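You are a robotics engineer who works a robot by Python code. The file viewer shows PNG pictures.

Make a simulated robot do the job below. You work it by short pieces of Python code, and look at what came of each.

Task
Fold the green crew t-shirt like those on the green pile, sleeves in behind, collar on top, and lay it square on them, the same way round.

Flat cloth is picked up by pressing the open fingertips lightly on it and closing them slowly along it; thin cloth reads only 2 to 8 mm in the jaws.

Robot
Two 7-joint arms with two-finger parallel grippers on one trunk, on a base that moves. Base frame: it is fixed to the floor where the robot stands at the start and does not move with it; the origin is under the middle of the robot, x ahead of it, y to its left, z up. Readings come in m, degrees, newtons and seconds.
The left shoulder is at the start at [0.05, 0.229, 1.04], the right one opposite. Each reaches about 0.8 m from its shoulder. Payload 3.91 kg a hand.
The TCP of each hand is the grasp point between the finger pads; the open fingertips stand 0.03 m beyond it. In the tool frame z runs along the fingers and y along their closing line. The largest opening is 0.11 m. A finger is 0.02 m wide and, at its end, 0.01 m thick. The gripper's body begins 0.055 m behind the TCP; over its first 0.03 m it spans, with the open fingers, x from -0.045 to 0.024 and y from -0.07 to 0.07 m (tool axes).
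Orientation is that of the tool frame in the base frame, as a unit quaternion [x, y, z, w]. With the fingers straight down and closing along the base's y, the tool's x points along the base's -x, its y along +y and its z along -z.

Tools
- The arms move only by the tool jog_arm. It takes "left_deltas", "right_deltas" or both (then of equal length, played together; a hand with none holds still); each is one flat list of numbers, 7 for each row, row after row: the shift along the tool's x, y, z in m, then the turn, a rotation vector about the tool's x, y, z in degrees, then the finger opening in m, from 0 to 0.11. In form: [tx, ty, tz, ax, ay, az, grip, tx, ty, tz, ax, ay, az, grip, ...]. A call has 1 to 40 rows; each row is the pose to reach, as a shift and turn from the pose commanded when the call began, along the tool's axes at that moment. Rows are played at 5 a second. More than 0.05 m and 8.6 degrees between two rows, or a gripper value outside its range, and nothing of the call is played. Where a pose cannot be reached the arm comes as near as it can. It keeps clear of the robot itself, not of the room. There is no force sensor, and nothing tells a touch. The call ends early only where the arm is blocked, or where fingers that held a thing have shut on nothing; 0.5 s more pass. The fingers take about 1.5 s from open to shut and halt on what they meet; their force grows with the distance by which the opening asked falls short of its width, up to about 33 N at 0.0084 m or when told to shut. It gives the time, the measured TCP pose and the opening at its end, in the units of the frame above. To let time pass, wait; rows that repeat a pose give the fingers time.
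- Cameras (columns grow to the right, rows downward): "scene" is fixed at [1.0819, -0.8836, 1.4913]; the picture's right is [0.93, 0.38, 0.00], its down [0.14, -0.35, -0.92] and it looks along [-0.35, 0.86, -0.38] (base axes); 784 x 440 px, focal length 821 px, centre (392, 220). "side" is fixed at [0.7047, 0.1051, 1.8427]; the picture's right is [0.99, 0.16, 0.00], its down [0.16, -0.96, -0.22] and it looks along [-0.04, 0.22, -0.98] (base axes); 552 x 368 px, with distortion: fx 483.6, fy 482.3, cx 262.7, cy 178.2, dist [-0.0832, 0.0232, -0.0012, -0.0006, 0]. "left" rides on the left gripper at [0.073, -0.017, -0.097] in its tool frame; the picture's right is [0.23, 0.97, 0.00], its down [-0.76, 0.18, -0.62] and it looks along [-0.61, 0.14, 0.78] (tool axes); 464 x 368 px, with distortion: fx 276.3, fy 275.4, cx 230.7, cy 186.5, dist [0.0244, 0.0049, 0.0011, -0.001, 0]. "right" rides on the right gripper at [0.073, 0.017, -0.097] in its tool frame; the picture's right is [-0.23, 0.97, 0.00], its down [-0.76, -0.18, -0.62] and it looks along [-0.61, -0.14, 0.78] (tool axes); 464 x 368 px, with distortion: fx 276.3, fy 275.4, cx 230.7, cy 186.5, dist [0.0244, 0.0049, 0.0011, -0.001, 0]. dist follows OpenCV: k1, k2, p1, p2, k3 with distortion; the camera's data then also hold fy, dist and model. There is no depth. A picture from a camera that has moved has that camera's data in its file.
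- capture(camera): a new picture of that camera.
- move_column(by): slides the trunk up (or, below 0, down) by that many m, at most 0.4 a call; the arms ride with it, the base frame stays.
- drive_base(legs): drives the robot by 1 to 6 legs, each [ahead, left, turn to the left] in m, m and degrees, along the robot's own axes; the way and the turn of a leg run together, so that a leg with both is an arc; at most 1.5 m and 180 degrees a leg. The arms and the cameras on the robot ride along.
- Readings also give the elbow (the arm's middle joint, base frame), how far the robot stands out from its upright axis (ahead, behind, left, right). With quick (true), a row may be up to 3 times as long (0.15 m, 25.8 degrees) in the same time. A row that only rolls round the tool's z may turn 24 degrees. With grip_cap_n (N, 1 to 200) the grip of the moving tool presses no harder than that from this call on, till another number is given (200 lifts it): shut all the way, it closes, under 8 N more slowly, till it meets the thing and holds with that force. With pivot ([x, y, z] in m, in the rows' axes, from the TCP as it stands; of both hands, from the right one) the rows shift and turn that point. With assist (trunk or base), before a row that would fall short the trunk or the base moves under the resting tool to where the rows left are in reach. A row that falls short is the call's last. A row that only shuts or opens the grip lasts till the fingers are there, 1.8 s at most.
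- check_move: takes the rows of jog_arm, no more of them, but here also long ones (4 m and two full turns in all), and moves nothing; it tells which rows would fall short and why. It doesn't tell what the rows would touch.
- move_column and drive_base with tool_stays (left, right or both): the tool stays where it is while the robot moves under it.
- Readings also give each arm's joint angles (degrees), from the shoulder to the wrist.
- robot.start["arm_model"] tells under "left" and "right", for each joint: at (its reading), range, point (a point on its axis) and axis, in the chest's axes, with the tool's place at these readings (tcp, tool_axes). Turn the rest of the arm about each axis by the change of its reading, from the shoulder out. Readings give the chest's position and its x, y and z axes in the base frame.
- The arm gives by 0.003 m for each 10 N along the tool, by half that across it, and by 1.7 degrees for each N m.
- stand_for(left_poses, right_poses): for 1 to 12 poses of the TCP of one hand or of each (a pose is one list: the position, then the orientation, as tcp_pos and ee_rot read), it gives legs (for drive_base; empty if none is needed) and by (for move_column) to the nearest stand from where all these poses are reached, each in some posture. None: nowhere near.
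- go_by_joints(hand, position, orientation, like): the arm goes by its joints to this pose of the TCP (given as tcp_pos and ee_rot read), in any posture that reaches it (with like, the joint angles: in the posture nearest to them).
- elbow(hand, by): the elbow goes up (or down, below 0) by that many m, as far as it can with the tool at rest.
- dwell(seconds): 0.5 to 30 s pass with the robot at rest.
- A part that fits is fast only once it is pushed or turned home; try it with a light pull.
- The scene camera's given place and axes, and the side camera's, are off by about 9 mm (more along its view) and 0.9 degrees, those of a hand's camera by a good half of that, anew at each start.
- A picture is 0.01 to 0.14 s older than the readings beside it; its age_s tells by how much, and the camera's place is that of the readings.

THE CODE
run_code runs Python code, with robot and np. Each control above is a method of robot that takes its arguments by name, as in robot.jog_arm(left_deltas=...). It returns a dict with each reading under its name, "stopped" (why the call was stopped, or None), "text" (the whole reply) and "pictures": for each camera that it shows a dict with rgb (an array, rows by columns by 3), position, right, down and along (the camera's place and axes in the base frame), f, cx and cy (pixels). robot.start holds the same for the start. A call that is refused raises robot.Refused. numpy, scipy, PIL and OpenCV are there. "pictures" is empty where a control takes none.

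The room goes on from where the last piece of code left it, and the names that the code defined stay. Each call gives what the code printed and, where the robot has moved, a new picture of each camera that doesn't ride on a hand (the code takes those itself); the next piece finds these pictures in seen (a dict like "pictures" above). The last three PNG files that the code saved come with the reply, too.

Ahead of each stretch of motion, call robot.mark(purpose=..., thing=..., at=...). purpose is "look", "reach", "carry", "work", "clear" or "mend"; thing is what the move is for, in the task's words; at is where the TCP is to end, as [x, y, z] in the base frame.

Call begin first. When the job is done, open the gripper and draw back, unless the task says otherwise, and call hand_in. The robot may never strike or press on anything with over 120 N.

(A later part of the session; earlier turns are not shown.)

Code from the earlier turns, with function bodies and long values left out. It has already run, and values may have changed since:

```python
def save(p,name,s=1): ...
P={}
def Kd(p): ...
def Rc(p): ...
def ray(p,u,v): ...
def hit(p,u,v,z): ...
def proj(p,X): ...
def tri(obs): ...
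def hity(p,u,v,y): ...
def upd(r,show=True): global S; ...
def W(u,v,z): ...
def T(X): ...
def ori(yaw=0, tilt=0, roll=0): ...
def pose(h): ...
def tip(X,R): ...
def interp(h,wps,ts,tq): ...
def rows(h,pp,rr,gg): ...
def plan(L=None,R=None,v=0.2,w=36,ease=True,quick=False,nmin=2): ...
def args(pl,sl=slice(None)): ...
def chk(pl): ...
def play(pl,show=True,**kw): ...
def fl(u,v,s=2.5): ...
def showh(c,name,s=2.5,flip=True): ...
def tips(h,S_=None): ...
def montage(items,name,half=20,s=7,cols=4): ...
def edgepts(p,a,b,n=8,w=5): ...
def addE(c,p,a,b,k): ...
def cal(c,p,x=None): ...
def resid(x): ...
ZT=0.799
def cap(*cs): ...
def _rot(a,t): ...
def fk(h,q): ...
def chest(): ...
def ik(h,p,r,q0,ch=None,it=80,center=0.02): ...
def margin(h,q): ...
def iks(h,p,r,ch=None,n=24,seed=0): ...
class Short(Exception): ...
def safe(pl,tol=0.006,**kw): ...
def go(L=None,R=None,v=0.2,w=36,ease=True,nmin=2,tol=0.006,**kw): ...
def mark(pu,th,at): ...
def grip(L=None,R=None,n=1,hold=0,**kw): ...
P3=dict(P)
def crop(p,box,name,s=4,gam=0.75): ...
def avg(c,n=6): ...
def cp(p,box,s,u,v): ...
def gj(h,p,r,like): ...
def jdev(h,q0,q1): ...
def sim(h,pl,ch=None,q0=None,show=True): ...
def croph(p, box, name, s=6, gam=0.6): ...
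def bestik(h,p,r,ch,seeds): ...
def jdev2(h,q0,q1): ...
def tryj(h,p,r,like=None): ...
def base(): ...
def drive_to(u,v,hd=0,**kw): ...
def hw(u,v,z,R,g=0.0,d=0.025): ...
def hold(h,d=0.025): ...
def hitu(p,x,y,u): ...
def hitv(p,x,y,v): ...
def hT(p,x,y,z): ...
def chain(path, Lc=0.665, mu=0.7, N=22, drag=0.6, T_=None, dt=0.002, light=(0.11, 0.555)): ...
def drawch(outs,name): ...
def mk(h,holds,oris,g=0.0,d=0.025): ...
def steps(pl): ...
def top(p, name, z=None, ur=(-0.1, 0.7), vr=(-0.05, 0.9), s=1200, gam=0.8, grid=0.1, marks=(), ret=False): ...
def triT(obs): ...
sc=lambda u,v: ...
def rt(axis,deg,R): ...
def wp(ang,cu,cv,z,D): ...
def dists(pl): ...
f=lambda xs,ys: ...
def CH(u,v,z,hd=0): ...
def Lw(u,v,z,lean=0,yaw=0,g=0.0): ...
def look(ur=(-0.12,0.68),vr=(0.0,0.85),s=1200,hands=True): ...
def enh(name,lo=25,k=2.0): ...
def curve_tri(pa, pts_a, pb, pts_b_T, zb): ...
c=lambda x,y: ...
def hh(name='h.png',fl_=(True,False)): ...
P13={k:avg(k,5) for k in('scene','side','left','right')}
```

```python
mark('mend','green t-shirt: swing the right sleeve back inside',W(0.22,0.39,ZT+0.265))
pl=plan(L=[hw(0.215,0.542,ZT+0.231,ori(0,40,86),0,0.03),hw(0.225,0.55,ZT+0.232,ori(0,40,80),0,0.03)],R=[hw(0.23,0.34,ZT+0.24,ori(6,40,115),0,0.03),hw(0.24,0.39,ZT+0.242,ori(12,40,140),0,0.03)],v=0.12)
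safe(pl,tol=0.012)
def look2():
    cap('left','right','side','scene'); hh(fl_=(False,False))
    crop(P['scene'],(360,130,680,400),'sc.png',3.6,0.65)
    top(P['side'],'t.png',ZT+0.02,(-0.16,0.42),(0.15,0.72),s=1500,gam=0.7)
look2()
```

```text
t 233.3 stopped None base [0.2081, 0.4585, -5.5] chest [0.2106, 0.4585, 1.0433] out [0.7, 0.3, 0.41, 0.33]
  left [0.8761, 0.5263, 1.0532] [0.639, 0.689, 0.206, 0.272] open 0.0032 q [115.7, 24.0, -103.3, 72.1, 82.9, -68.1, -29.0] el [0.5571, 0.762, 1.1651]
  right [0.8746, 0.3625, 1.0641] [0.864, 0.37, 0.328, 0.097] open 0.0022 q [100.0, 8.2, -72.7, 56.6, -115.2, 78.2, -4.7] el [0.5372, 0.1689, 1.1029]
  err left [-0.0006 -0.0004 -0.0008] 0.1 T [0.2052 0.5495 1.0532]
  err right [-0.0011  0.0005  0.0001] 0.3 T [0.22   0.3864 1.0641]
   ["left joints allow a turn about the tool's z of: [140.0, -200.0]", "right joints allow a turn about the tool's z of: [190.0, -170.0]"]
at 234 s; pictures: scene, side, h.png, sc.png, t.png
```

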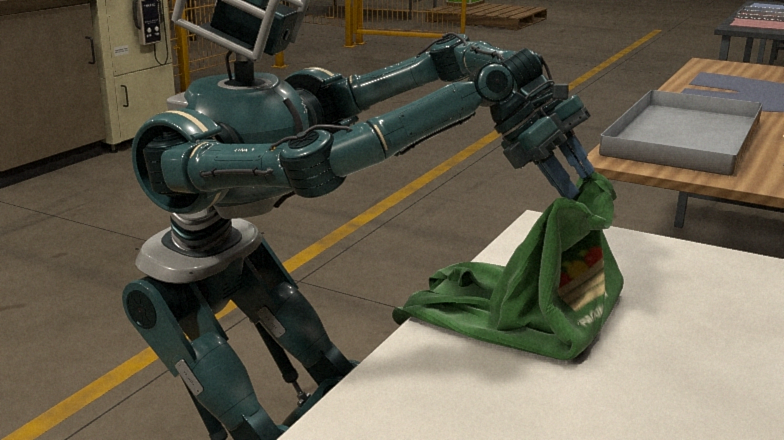

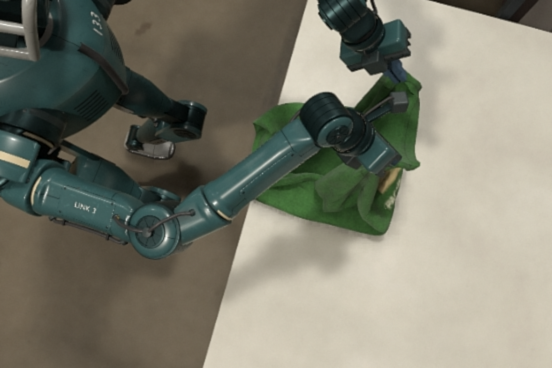

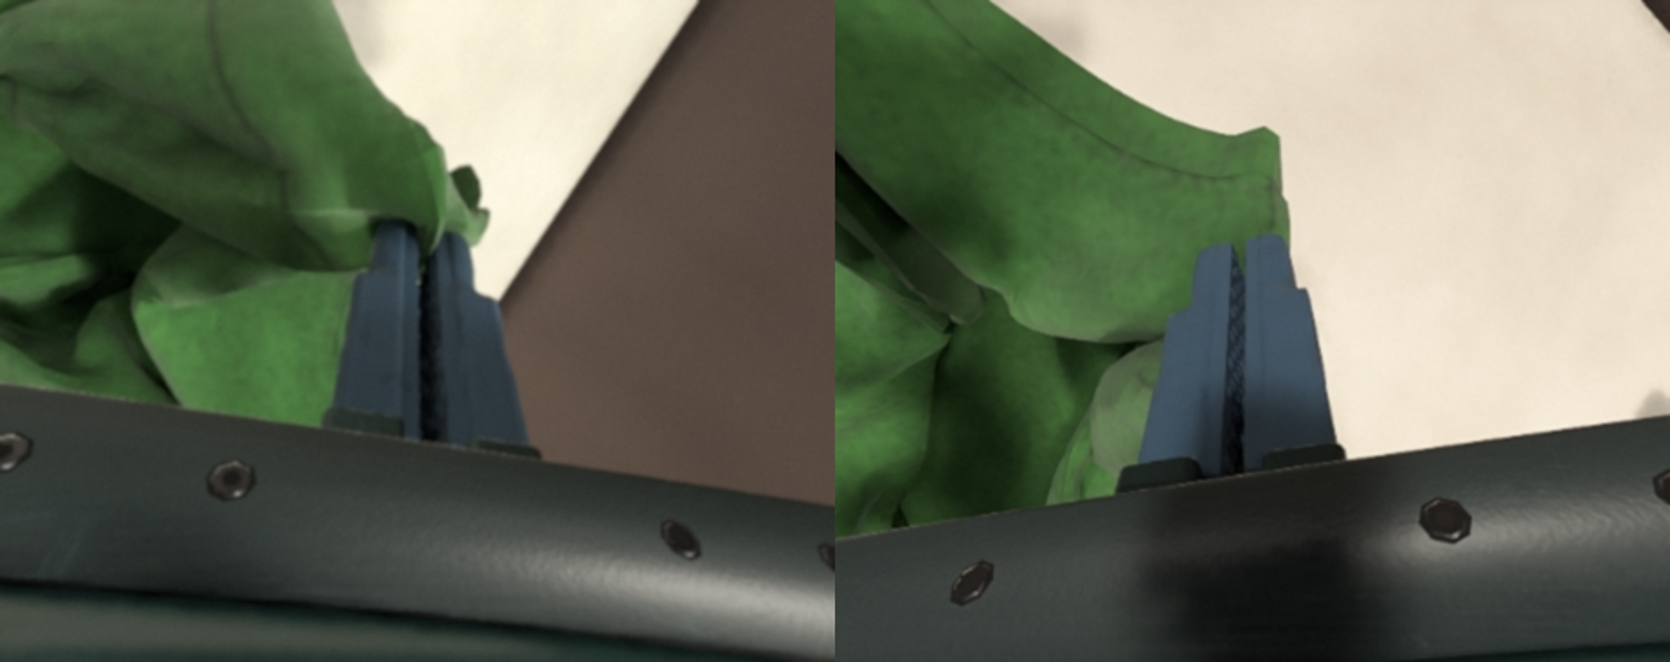

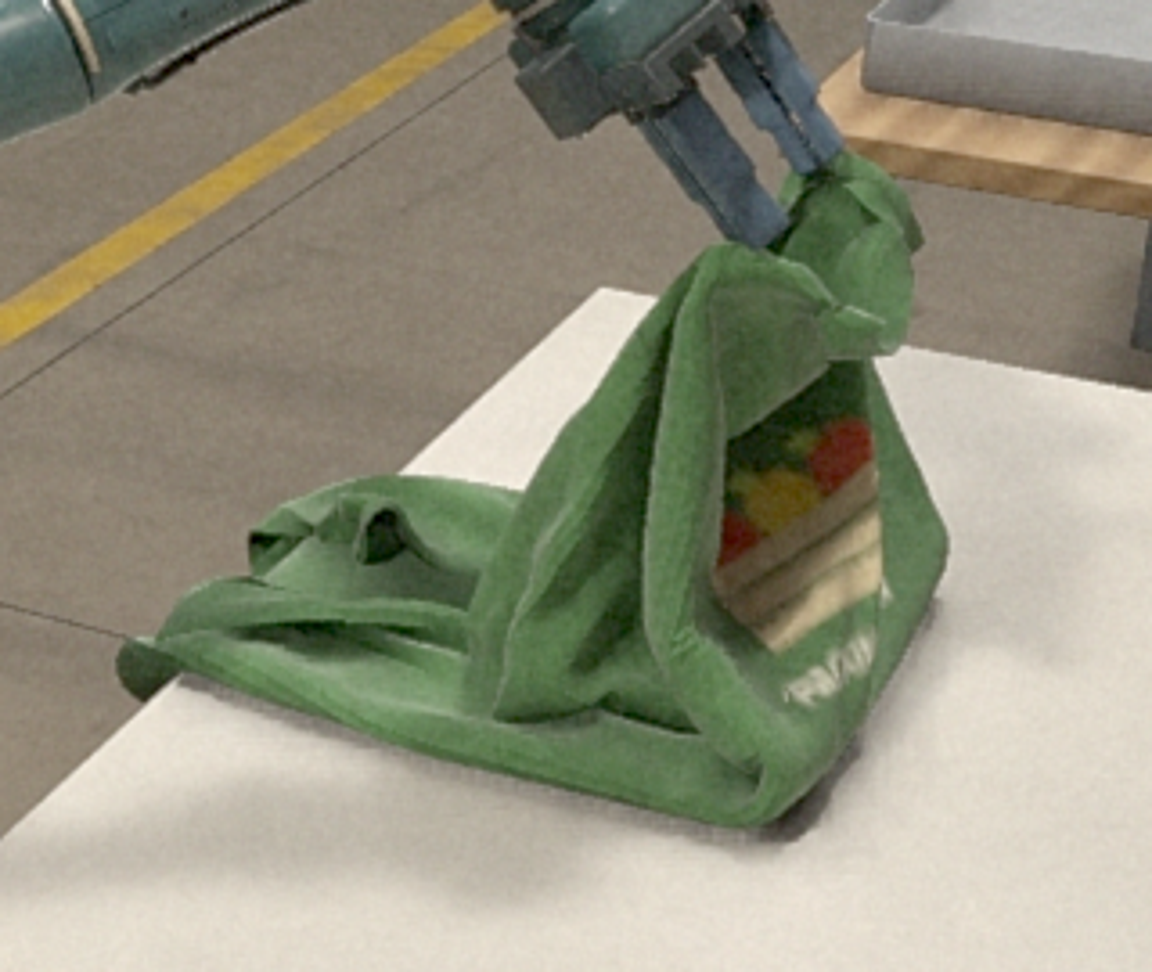

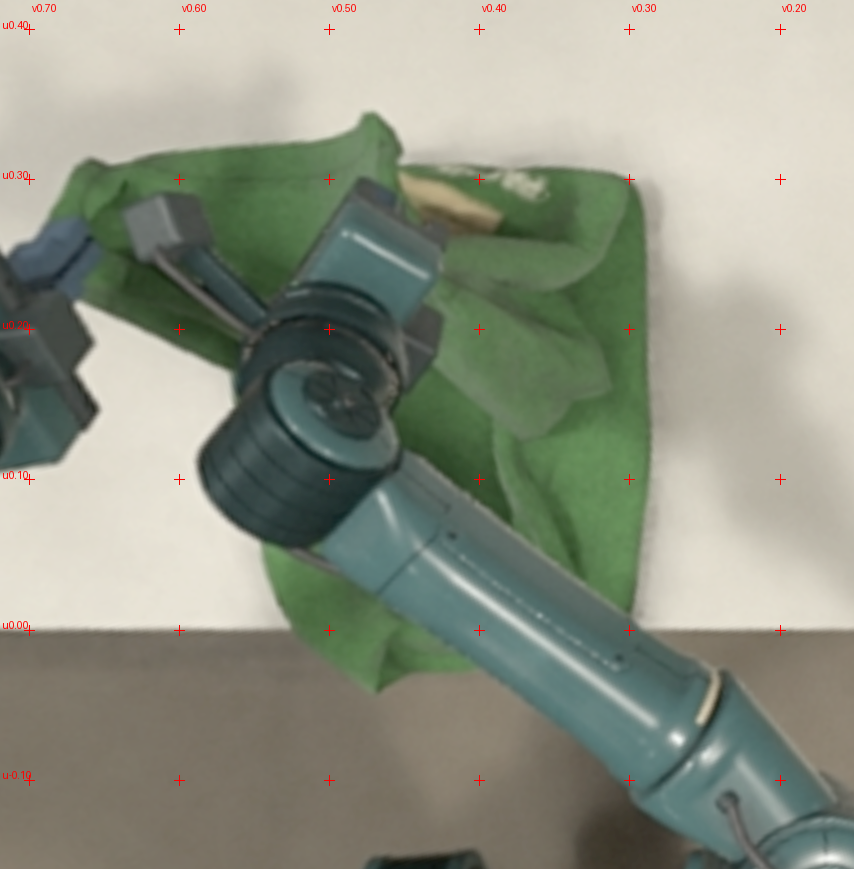

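```python
mark('work','green t-shirt: fold the collar end over onto the hem',W(-0.02,0.53,ZT+0.07))
pl=plan(L=[hw(0.17,0.542,ZT+0.21,ori(0,41,82),0,0.03),hw(0.125,0.535,ZT+0.172,ori(0,42,85),0,0.03),hw(0.092,0.532,ZT+0.135,ori(0,43,88),0,0.03)],
        R=[hw(0.18,0.385,ZT+0.212,ori(10,41,135),0,0.03),hw(0.128,0.375,ZT+0.172,ori(7,42,125),0,0.03),hw(0.092,0.352,ZT+0.135,ori(4,43,112),0,0.03)],v=0.14)
safe(pl,tol=0.012)
look2()
```

```text
t 236.9 stopped None base [0.2081, 0.4585, -5.5] chest [0.2106, 0.4585, 1.0425] out [0.56, 0.3, 0.46, 0.42]
  left [0.7422, 0.5233, 0.9572] [0.68, 0.635, 0.243, 0.274] open 0.0032 q [117.4, 35.2, -111.4, 114.4, 64.3, -69.2, -1.7] el [0.537, 0.8199, 1.1571]
  right [0.7245, 0.3416, 0.9561] [0.78, 0.508, 0.299, 0.211] open 0.0022 q [92.9, 29.4, -83.4, 110.3, -126.7, 86.5, 8.2] el [0.5008, 0.063, 1.0589]
  err left [0.0008 0.0011 0.0013] 0.4 T [0.0722 0.5332 0.9572]
  err right [ 0.0012 -0.0001  0.0002] 0.3 T [0.0728 0.3506 0.9561]
   ["left joints allow a turn about the tool's z of: [180.0, -260.0]", "right joints allow a turn about the tool's z of: [200.0, -200.0]"]
at 237 s; pictures: scene, side, h.png, sc.png, t.png
```

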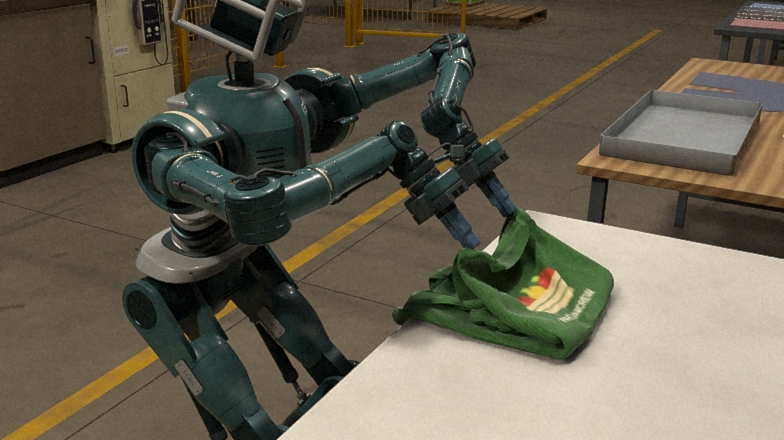

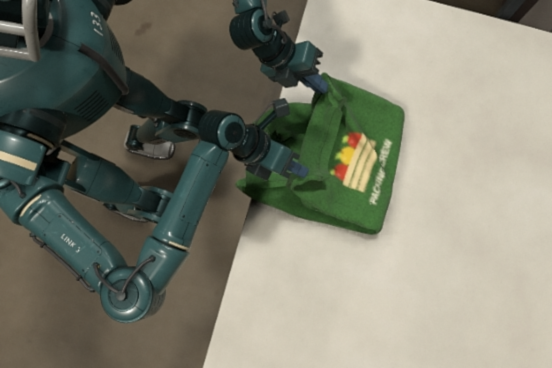

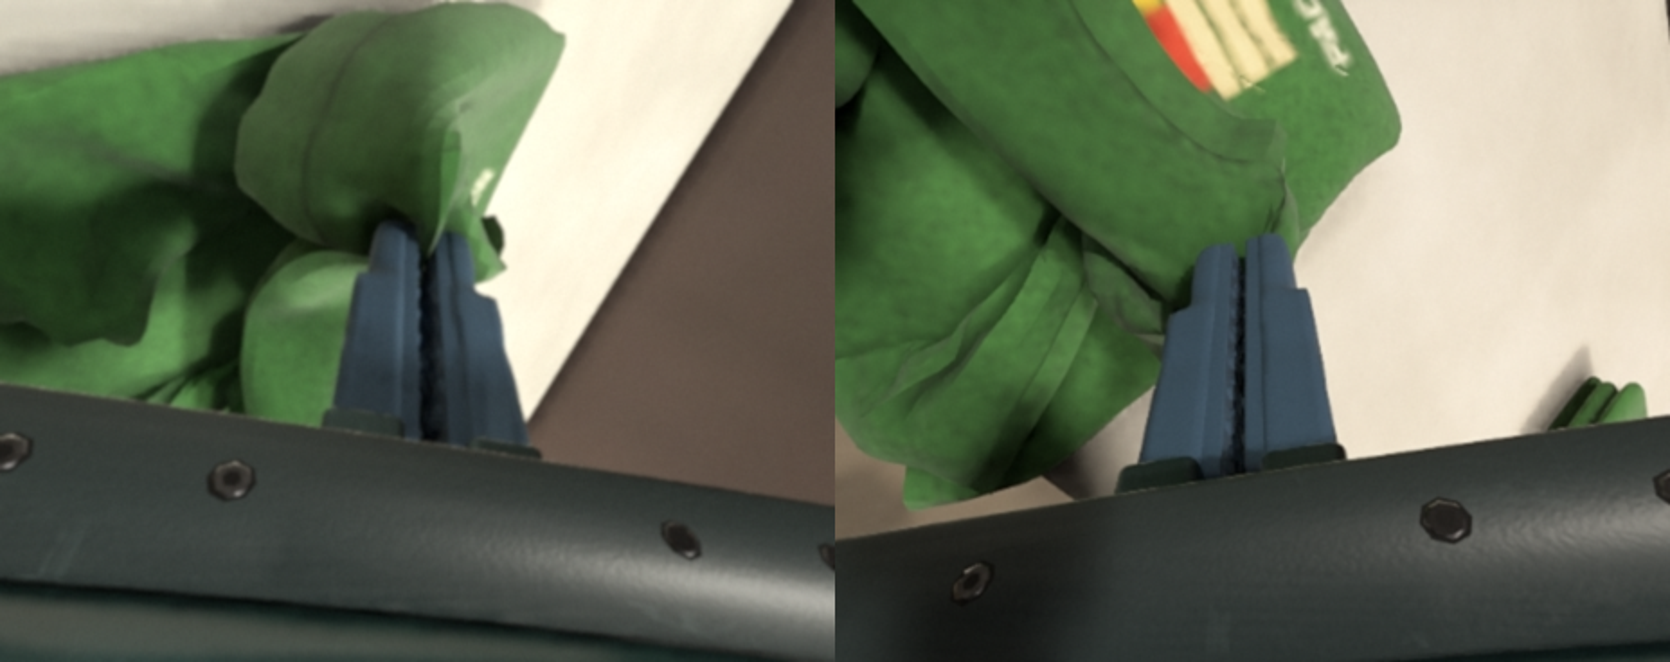

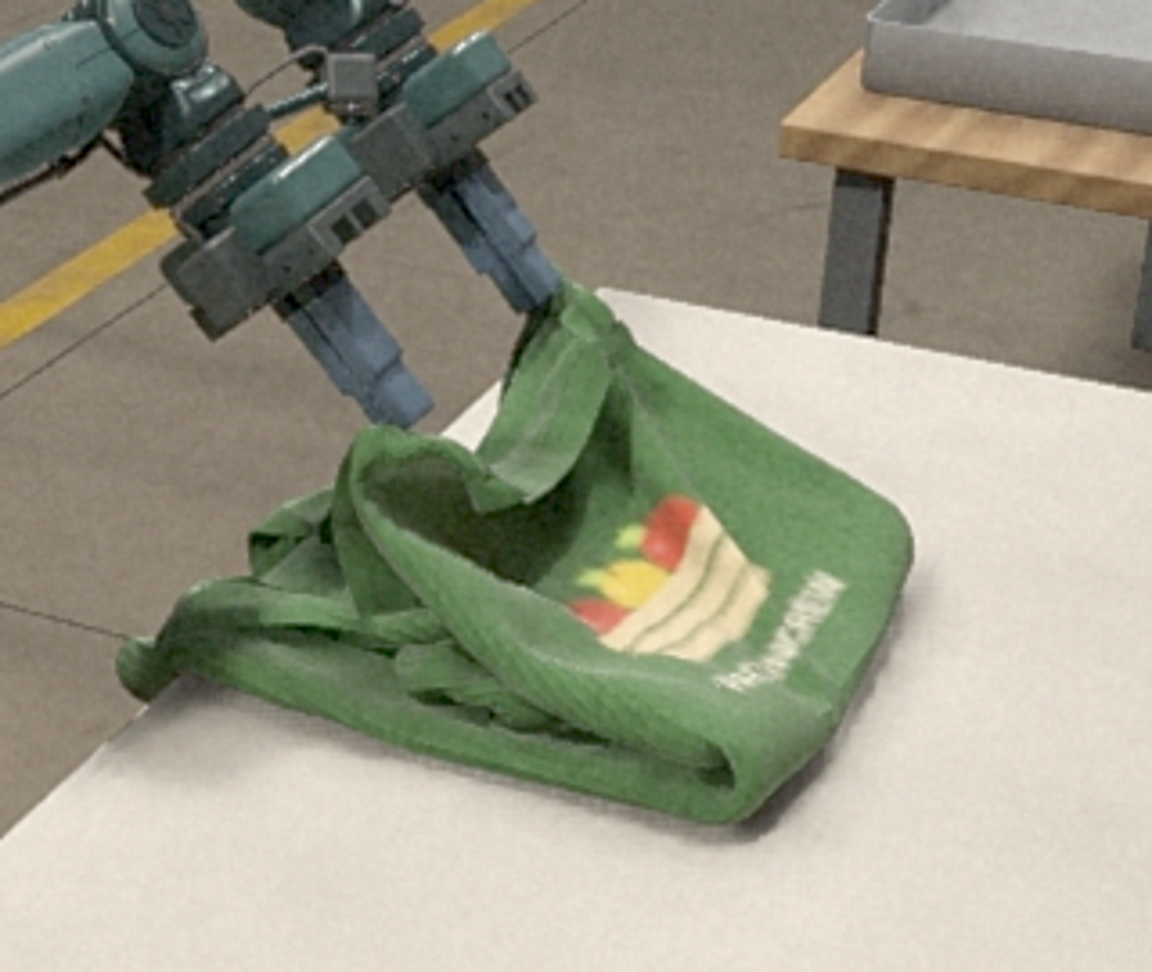

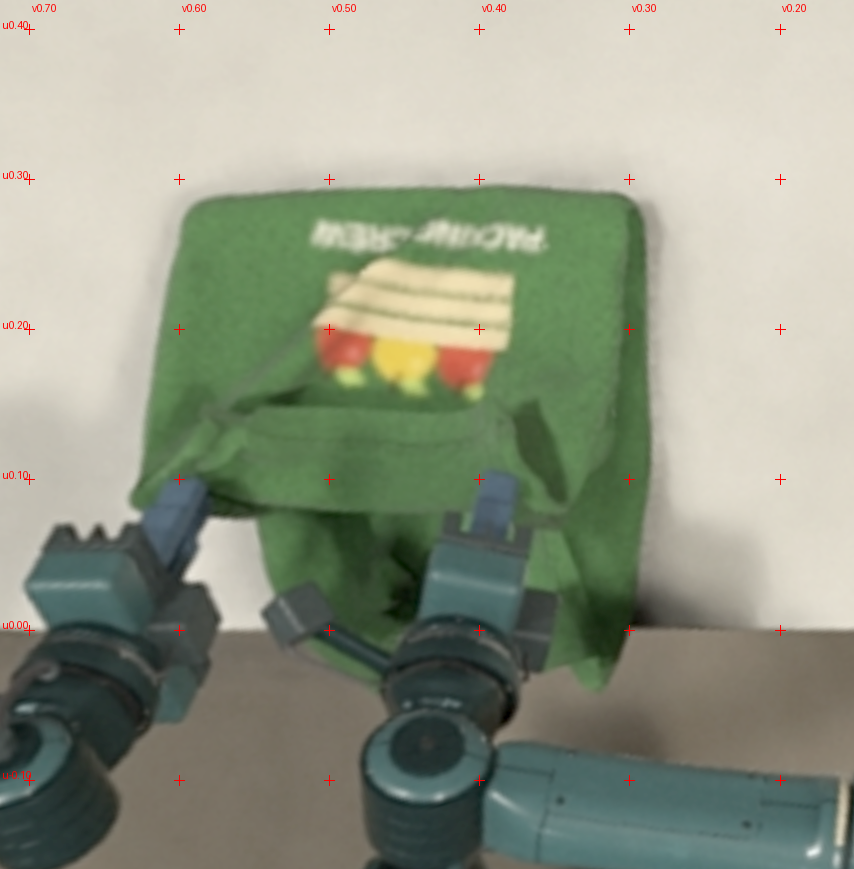

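```python
pl=plan(L=[hw(0.062,0.526,ZT+0.115,ori(0,52,90),0,0.03),hw(0.028,0.523,ZT+0.09,ori(0,63,90),0,0.03),hw(0.0,0.522,ZT+0.062,ori(0,74,90),0,0.03)],
        R=[hw(0.062,0.318,ZT+0.115,ori(0,52,98),0,0.03),hw(0.028,0.298,ZT+0.09,ori(0,63,90),0,0.03),hw(0.0,0.294,ZT+0.062,ori(0,74,90),0,0.03)],v=0.09)
chk(pl); sim('left',pl); sim('right',pl);
```

```text
check 9 rows: every row is in reach
0 [ 112.   37. -106.  117.   59.  -74.   -2.] 0.0 0.0 [0.54 0.83 1.13]
4 [  95.   38. -103.  133.   27.  -90.   11.] 0.0 0.0 [0.56 0.83 1.06]
8 [  67.   38.  -99.  138.  -13. -102.    5.] 0.0 0.0 [0.54 0.83 0.94]
0 [  98.   31.  -90.  113. -126.   83.   11.] 0.0 0.0 [0.49 0.06 1.08]
4 [ 103.   37. -111.  134. -151.   86.   19.] 0.0 0.0 [0.47 0.03 1.1 ]
8 [ 117.    9. -146.  140. -163.   98.   62.] 0.0031 0.9 [0.51 0.16 1.17]
at 237 s; pictures: scene, side
```

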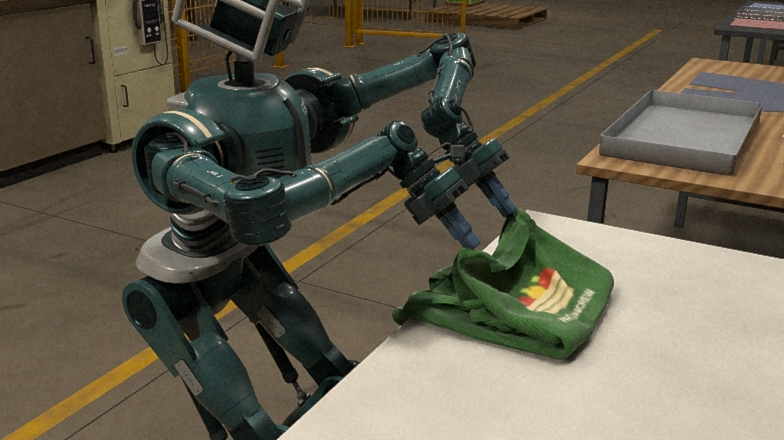

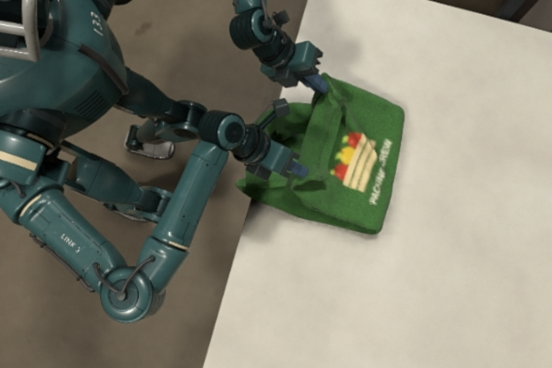

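```python
pl=plan(L=[hw(0.07,0.527,ZT+0.115,ori(0,48,90),0,0.03),hw(0.048,0.523,ZT+0.09,ori(0,53,90),0,0.03),hw(0.032,0.522,ZT+0.062,ori(0,57,90),0,0.03)],
        R=[hw(0.07,0.318,ZT+0.115,ori(3,48,98),0,0.03),hw(0.048,0.299,ZT+0.09,ori(5,53,92),0,0.03),hw(0.032,0.295,ZT+0.062,ori(6,57,90),0,0.03)],v=0.08)
safe(pl,tol=0.012)
look2()
```

```text
t 239.1 stopped None base [0.2081, 0.4585, -5.5] chest [0.2106, 0.4582, 1.0439] out [0.49, 0.3, 0.45, 0.5]
  left [0.6759, 0.5181, 0.8768] [0.653, 0.588, 0.32, 0.355] open 0.0032 q [106.4, 31.7, -120.9, 132.4, 28.5, -82.4, 25.6] el [0.5619, 0.802, 1.111]
  right [0.6537, 0.29, 0.8771] [0.621, 0.622, 0.338, 0.336] open 0.0022 q [84.4, 45.7, -98.9, 134.6, -159.4, 81.5, 2.1] el [0.4438, -0.0051, 1.018]
  err left [-0.0001 -0.0006 -0.0005] 0.3 T [0.0068 0.5214 0.8768]
  err right [ 0.0005 -0.0002 -0.0002] 0.2 T [0.0075 0.2922 0.8771]
   ["left joints allow a turn about the tool's z of: [220.0, -240.0]", "right joints allow a turn about the tool's z of: [180.0, -220.0]"]
at 240 s; pictures: scene, side, h.png, sc.png, t.png
```

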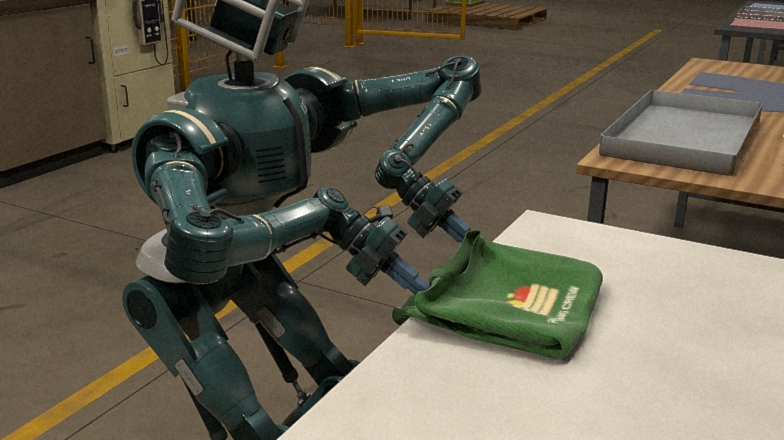

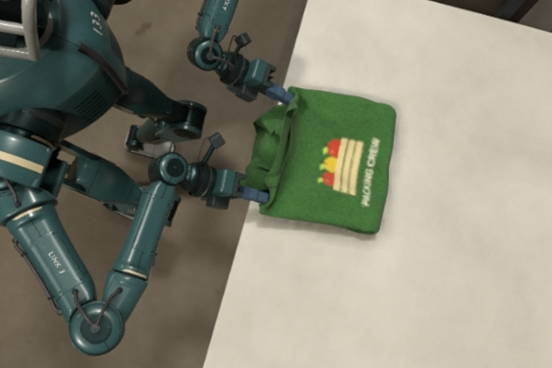

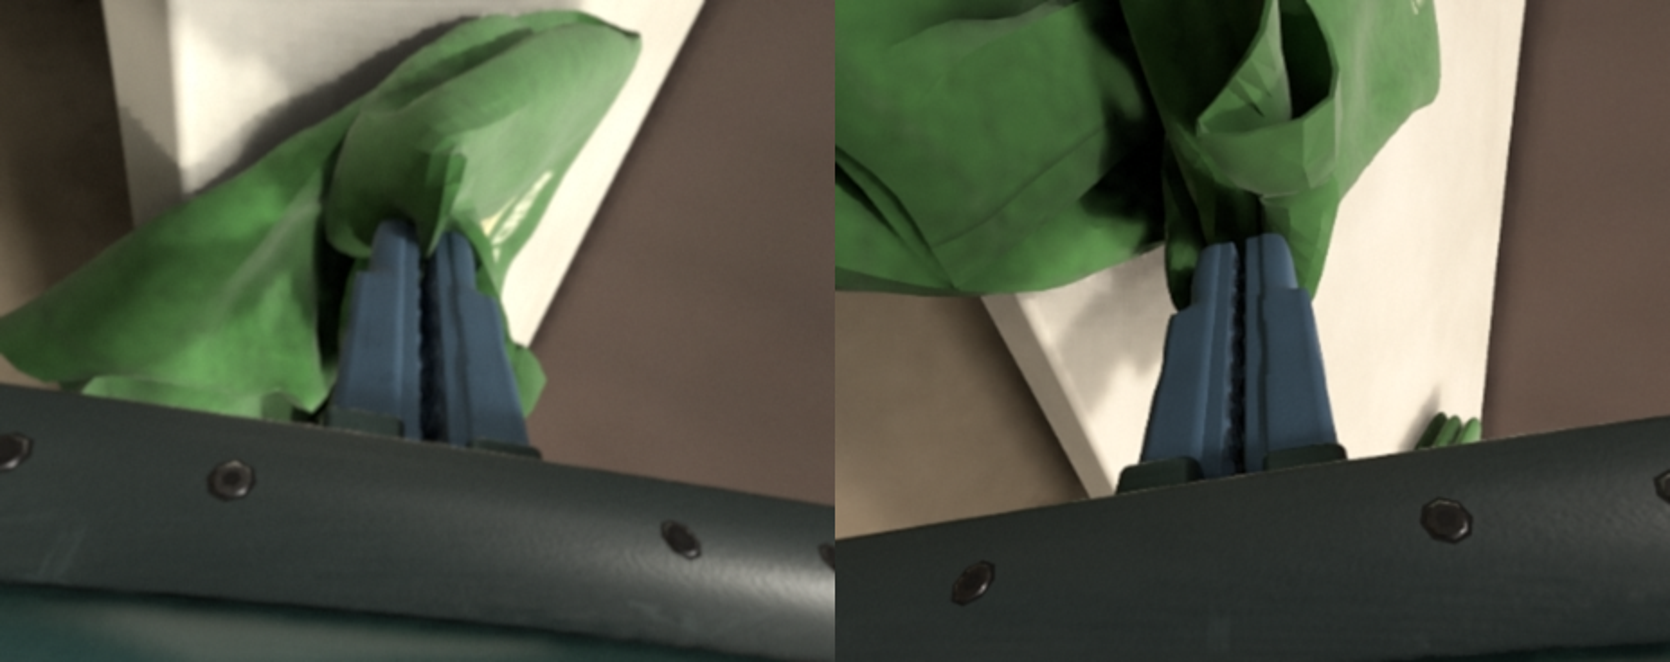

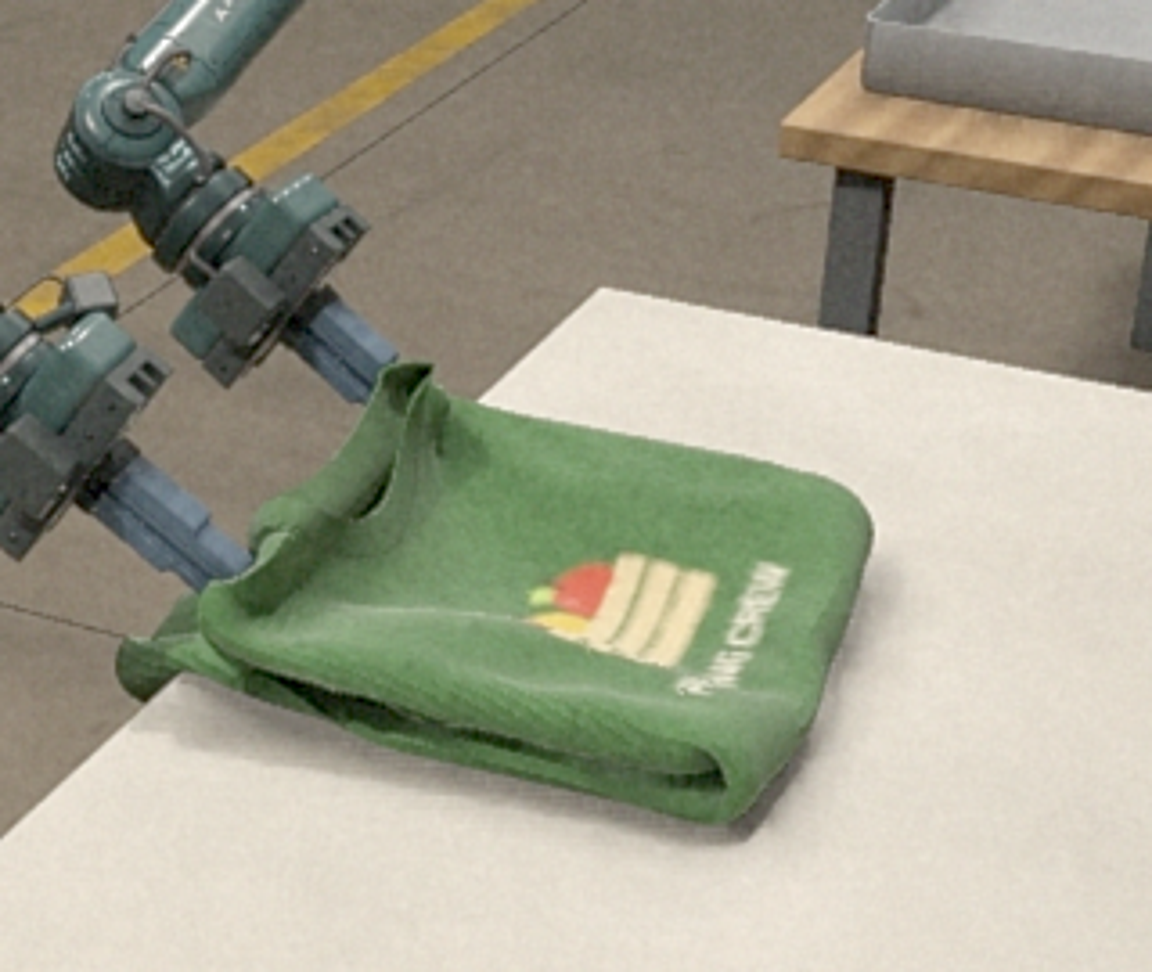

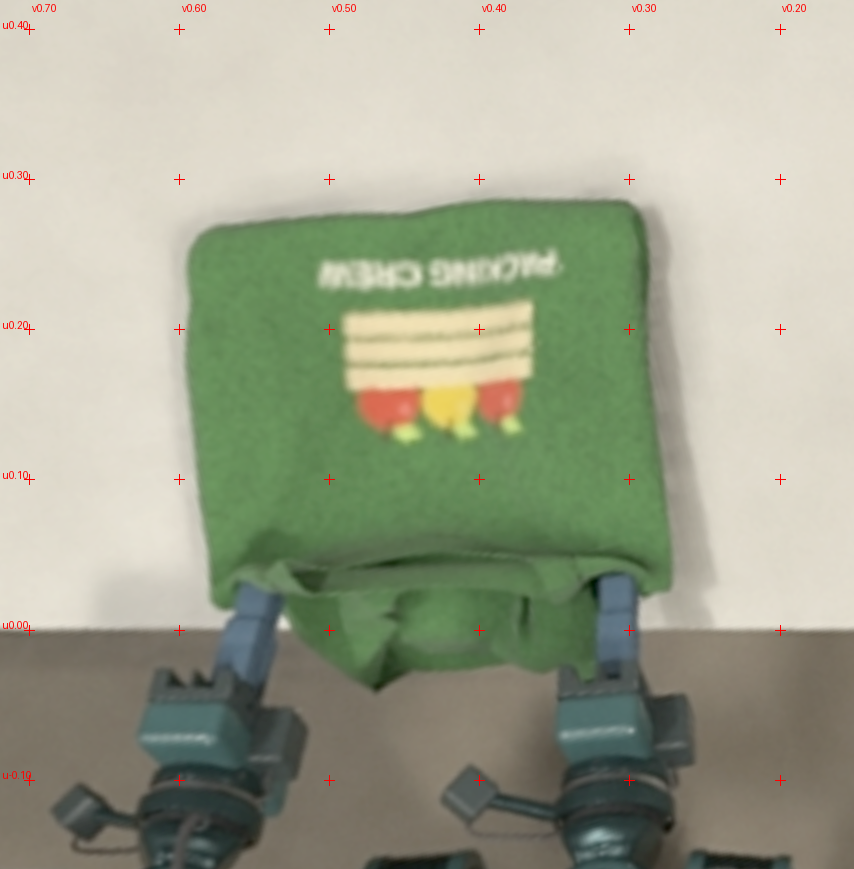

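```python
top(P3['right'],'a.png',0.858,(0.05,0.52),(-0.5,0.0),s=1800,gam=0.8,grid=0.05)
save(P3['right'],'b.png',2.2)
P14={k:avg(k,5) for k in('scene','side','left','right')}
top(P14['side'],'c.png',ZT+0.04,(-0.12,0.35),(0.18,0.68),s=1800,gam=0.8,grid=0.05)
print(T(P3['right']['position']))
```

```text
[-0.0272 -0.0271  1.5   ]
at 240 s; pictures: a.png, b.png, c.png
```

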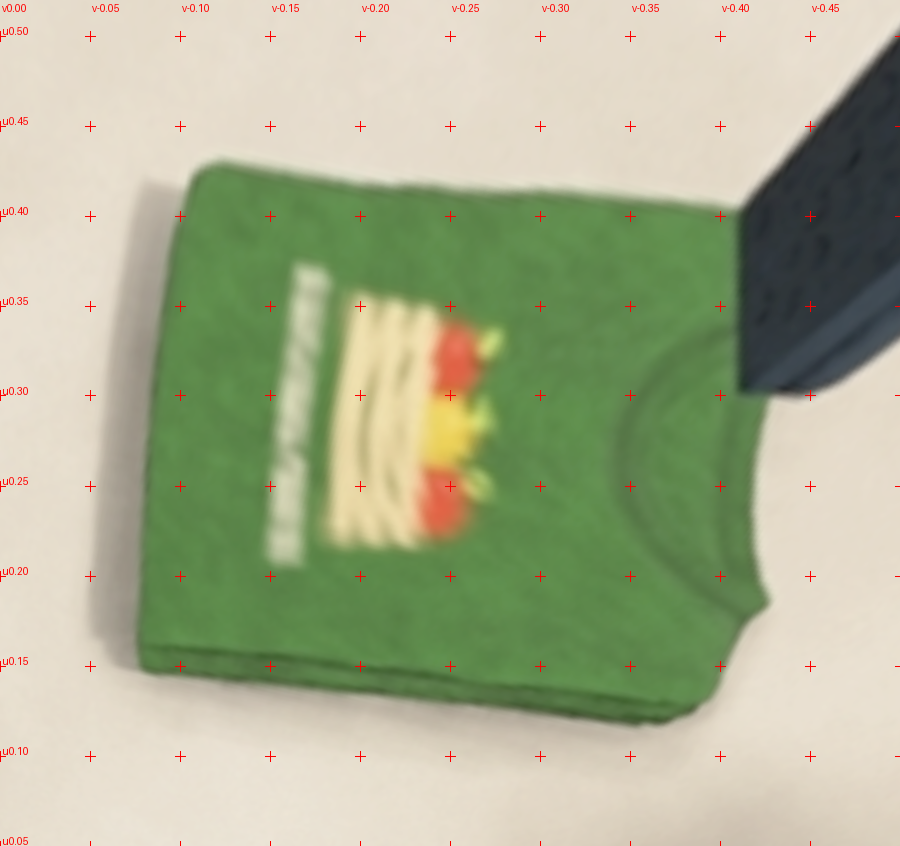

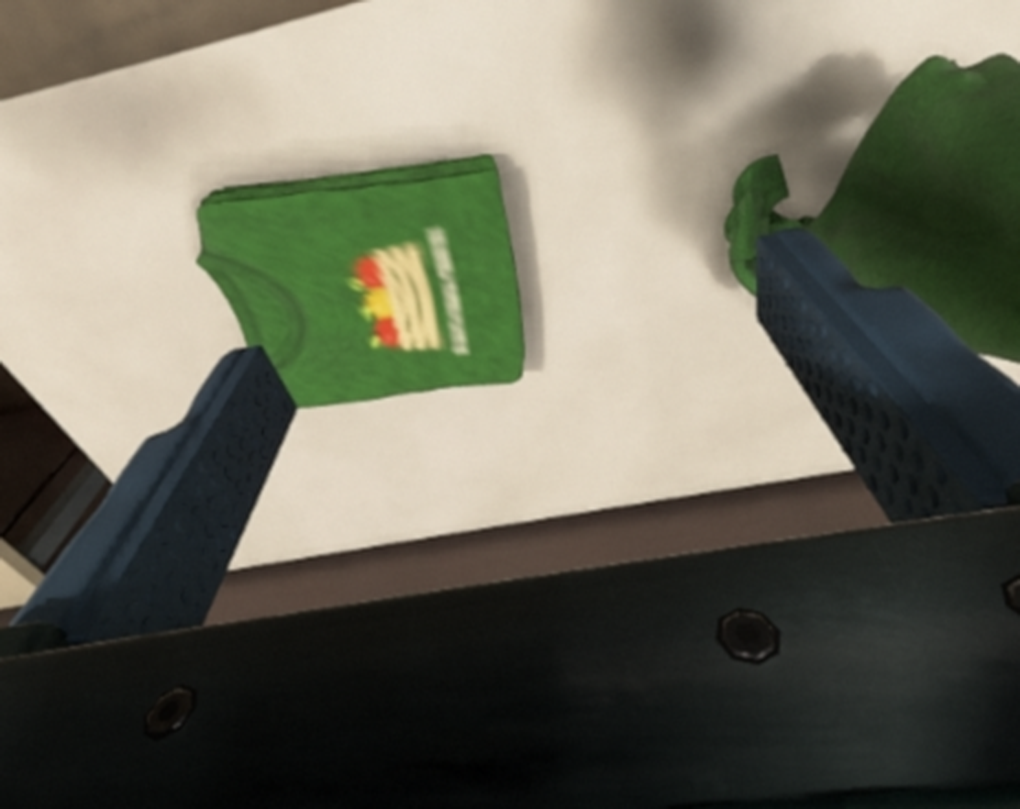

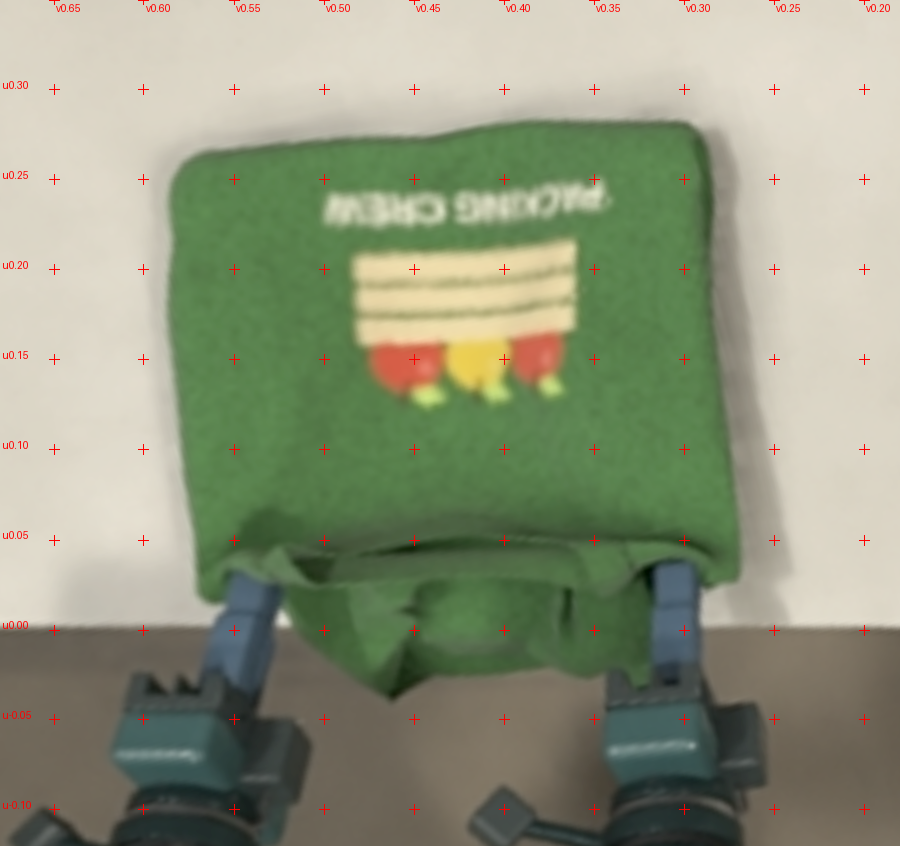

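```python
mark('work','green t-shirt: draw the collar end level with the hem',W(-0.038,0.517,ZT+0.078))
drive_to(-0.497,0.411,0)
print(hold('left',0.03)-[0,0,ZT],hold('right',0.03)-[0,0,ZT])
def look3(fl_=(False,False)):
    cap('left','right','side','scene'); hh(fl_=fl_)
    crop(P['scene'],(350,190,630,380),'sc.png',4.2,0.65)
    top(P['side'],'t.png',ZT+0.035,(-0.14,0.33),(0.18,0.68),s=1800,gam=0.75,grid=0.05)
look3()
```

```text
t 241.0 stopped None base [0.1654, 0.4583, -5.8] chest [0.1643, 0.4589, 1.0438] out [0.49, 0.3, 0.45, 0.5]
  left [0.6297, 0.5193, 0.8772] [0.652, 0.588, 0.32, 0.355] open 0.0032 q [106.4, 31.7, -120.9, 132.3, 28.7, -82.3, 25.5] el [0.515, 0.803, 1.1111]
  right [0.6074, 0.2905, 0.8777] [0.618, 0.625, 0.341, 0.335] open 0.0022 q [84.4, 46.1, -98.9, 134.8, -159.5, 80.8, 1.8] el [0.397, -0.0051, 1.0189]
base now (array([-0.4964,  0.4114,  1.0438]), np.float64(-0.03190059092785385))
[-0.0141  0.5179  0.0619] [-0.0136  0.291   0.0624]
at 242 s; pictures: scene, side, h.png, sc.png, t.png
```

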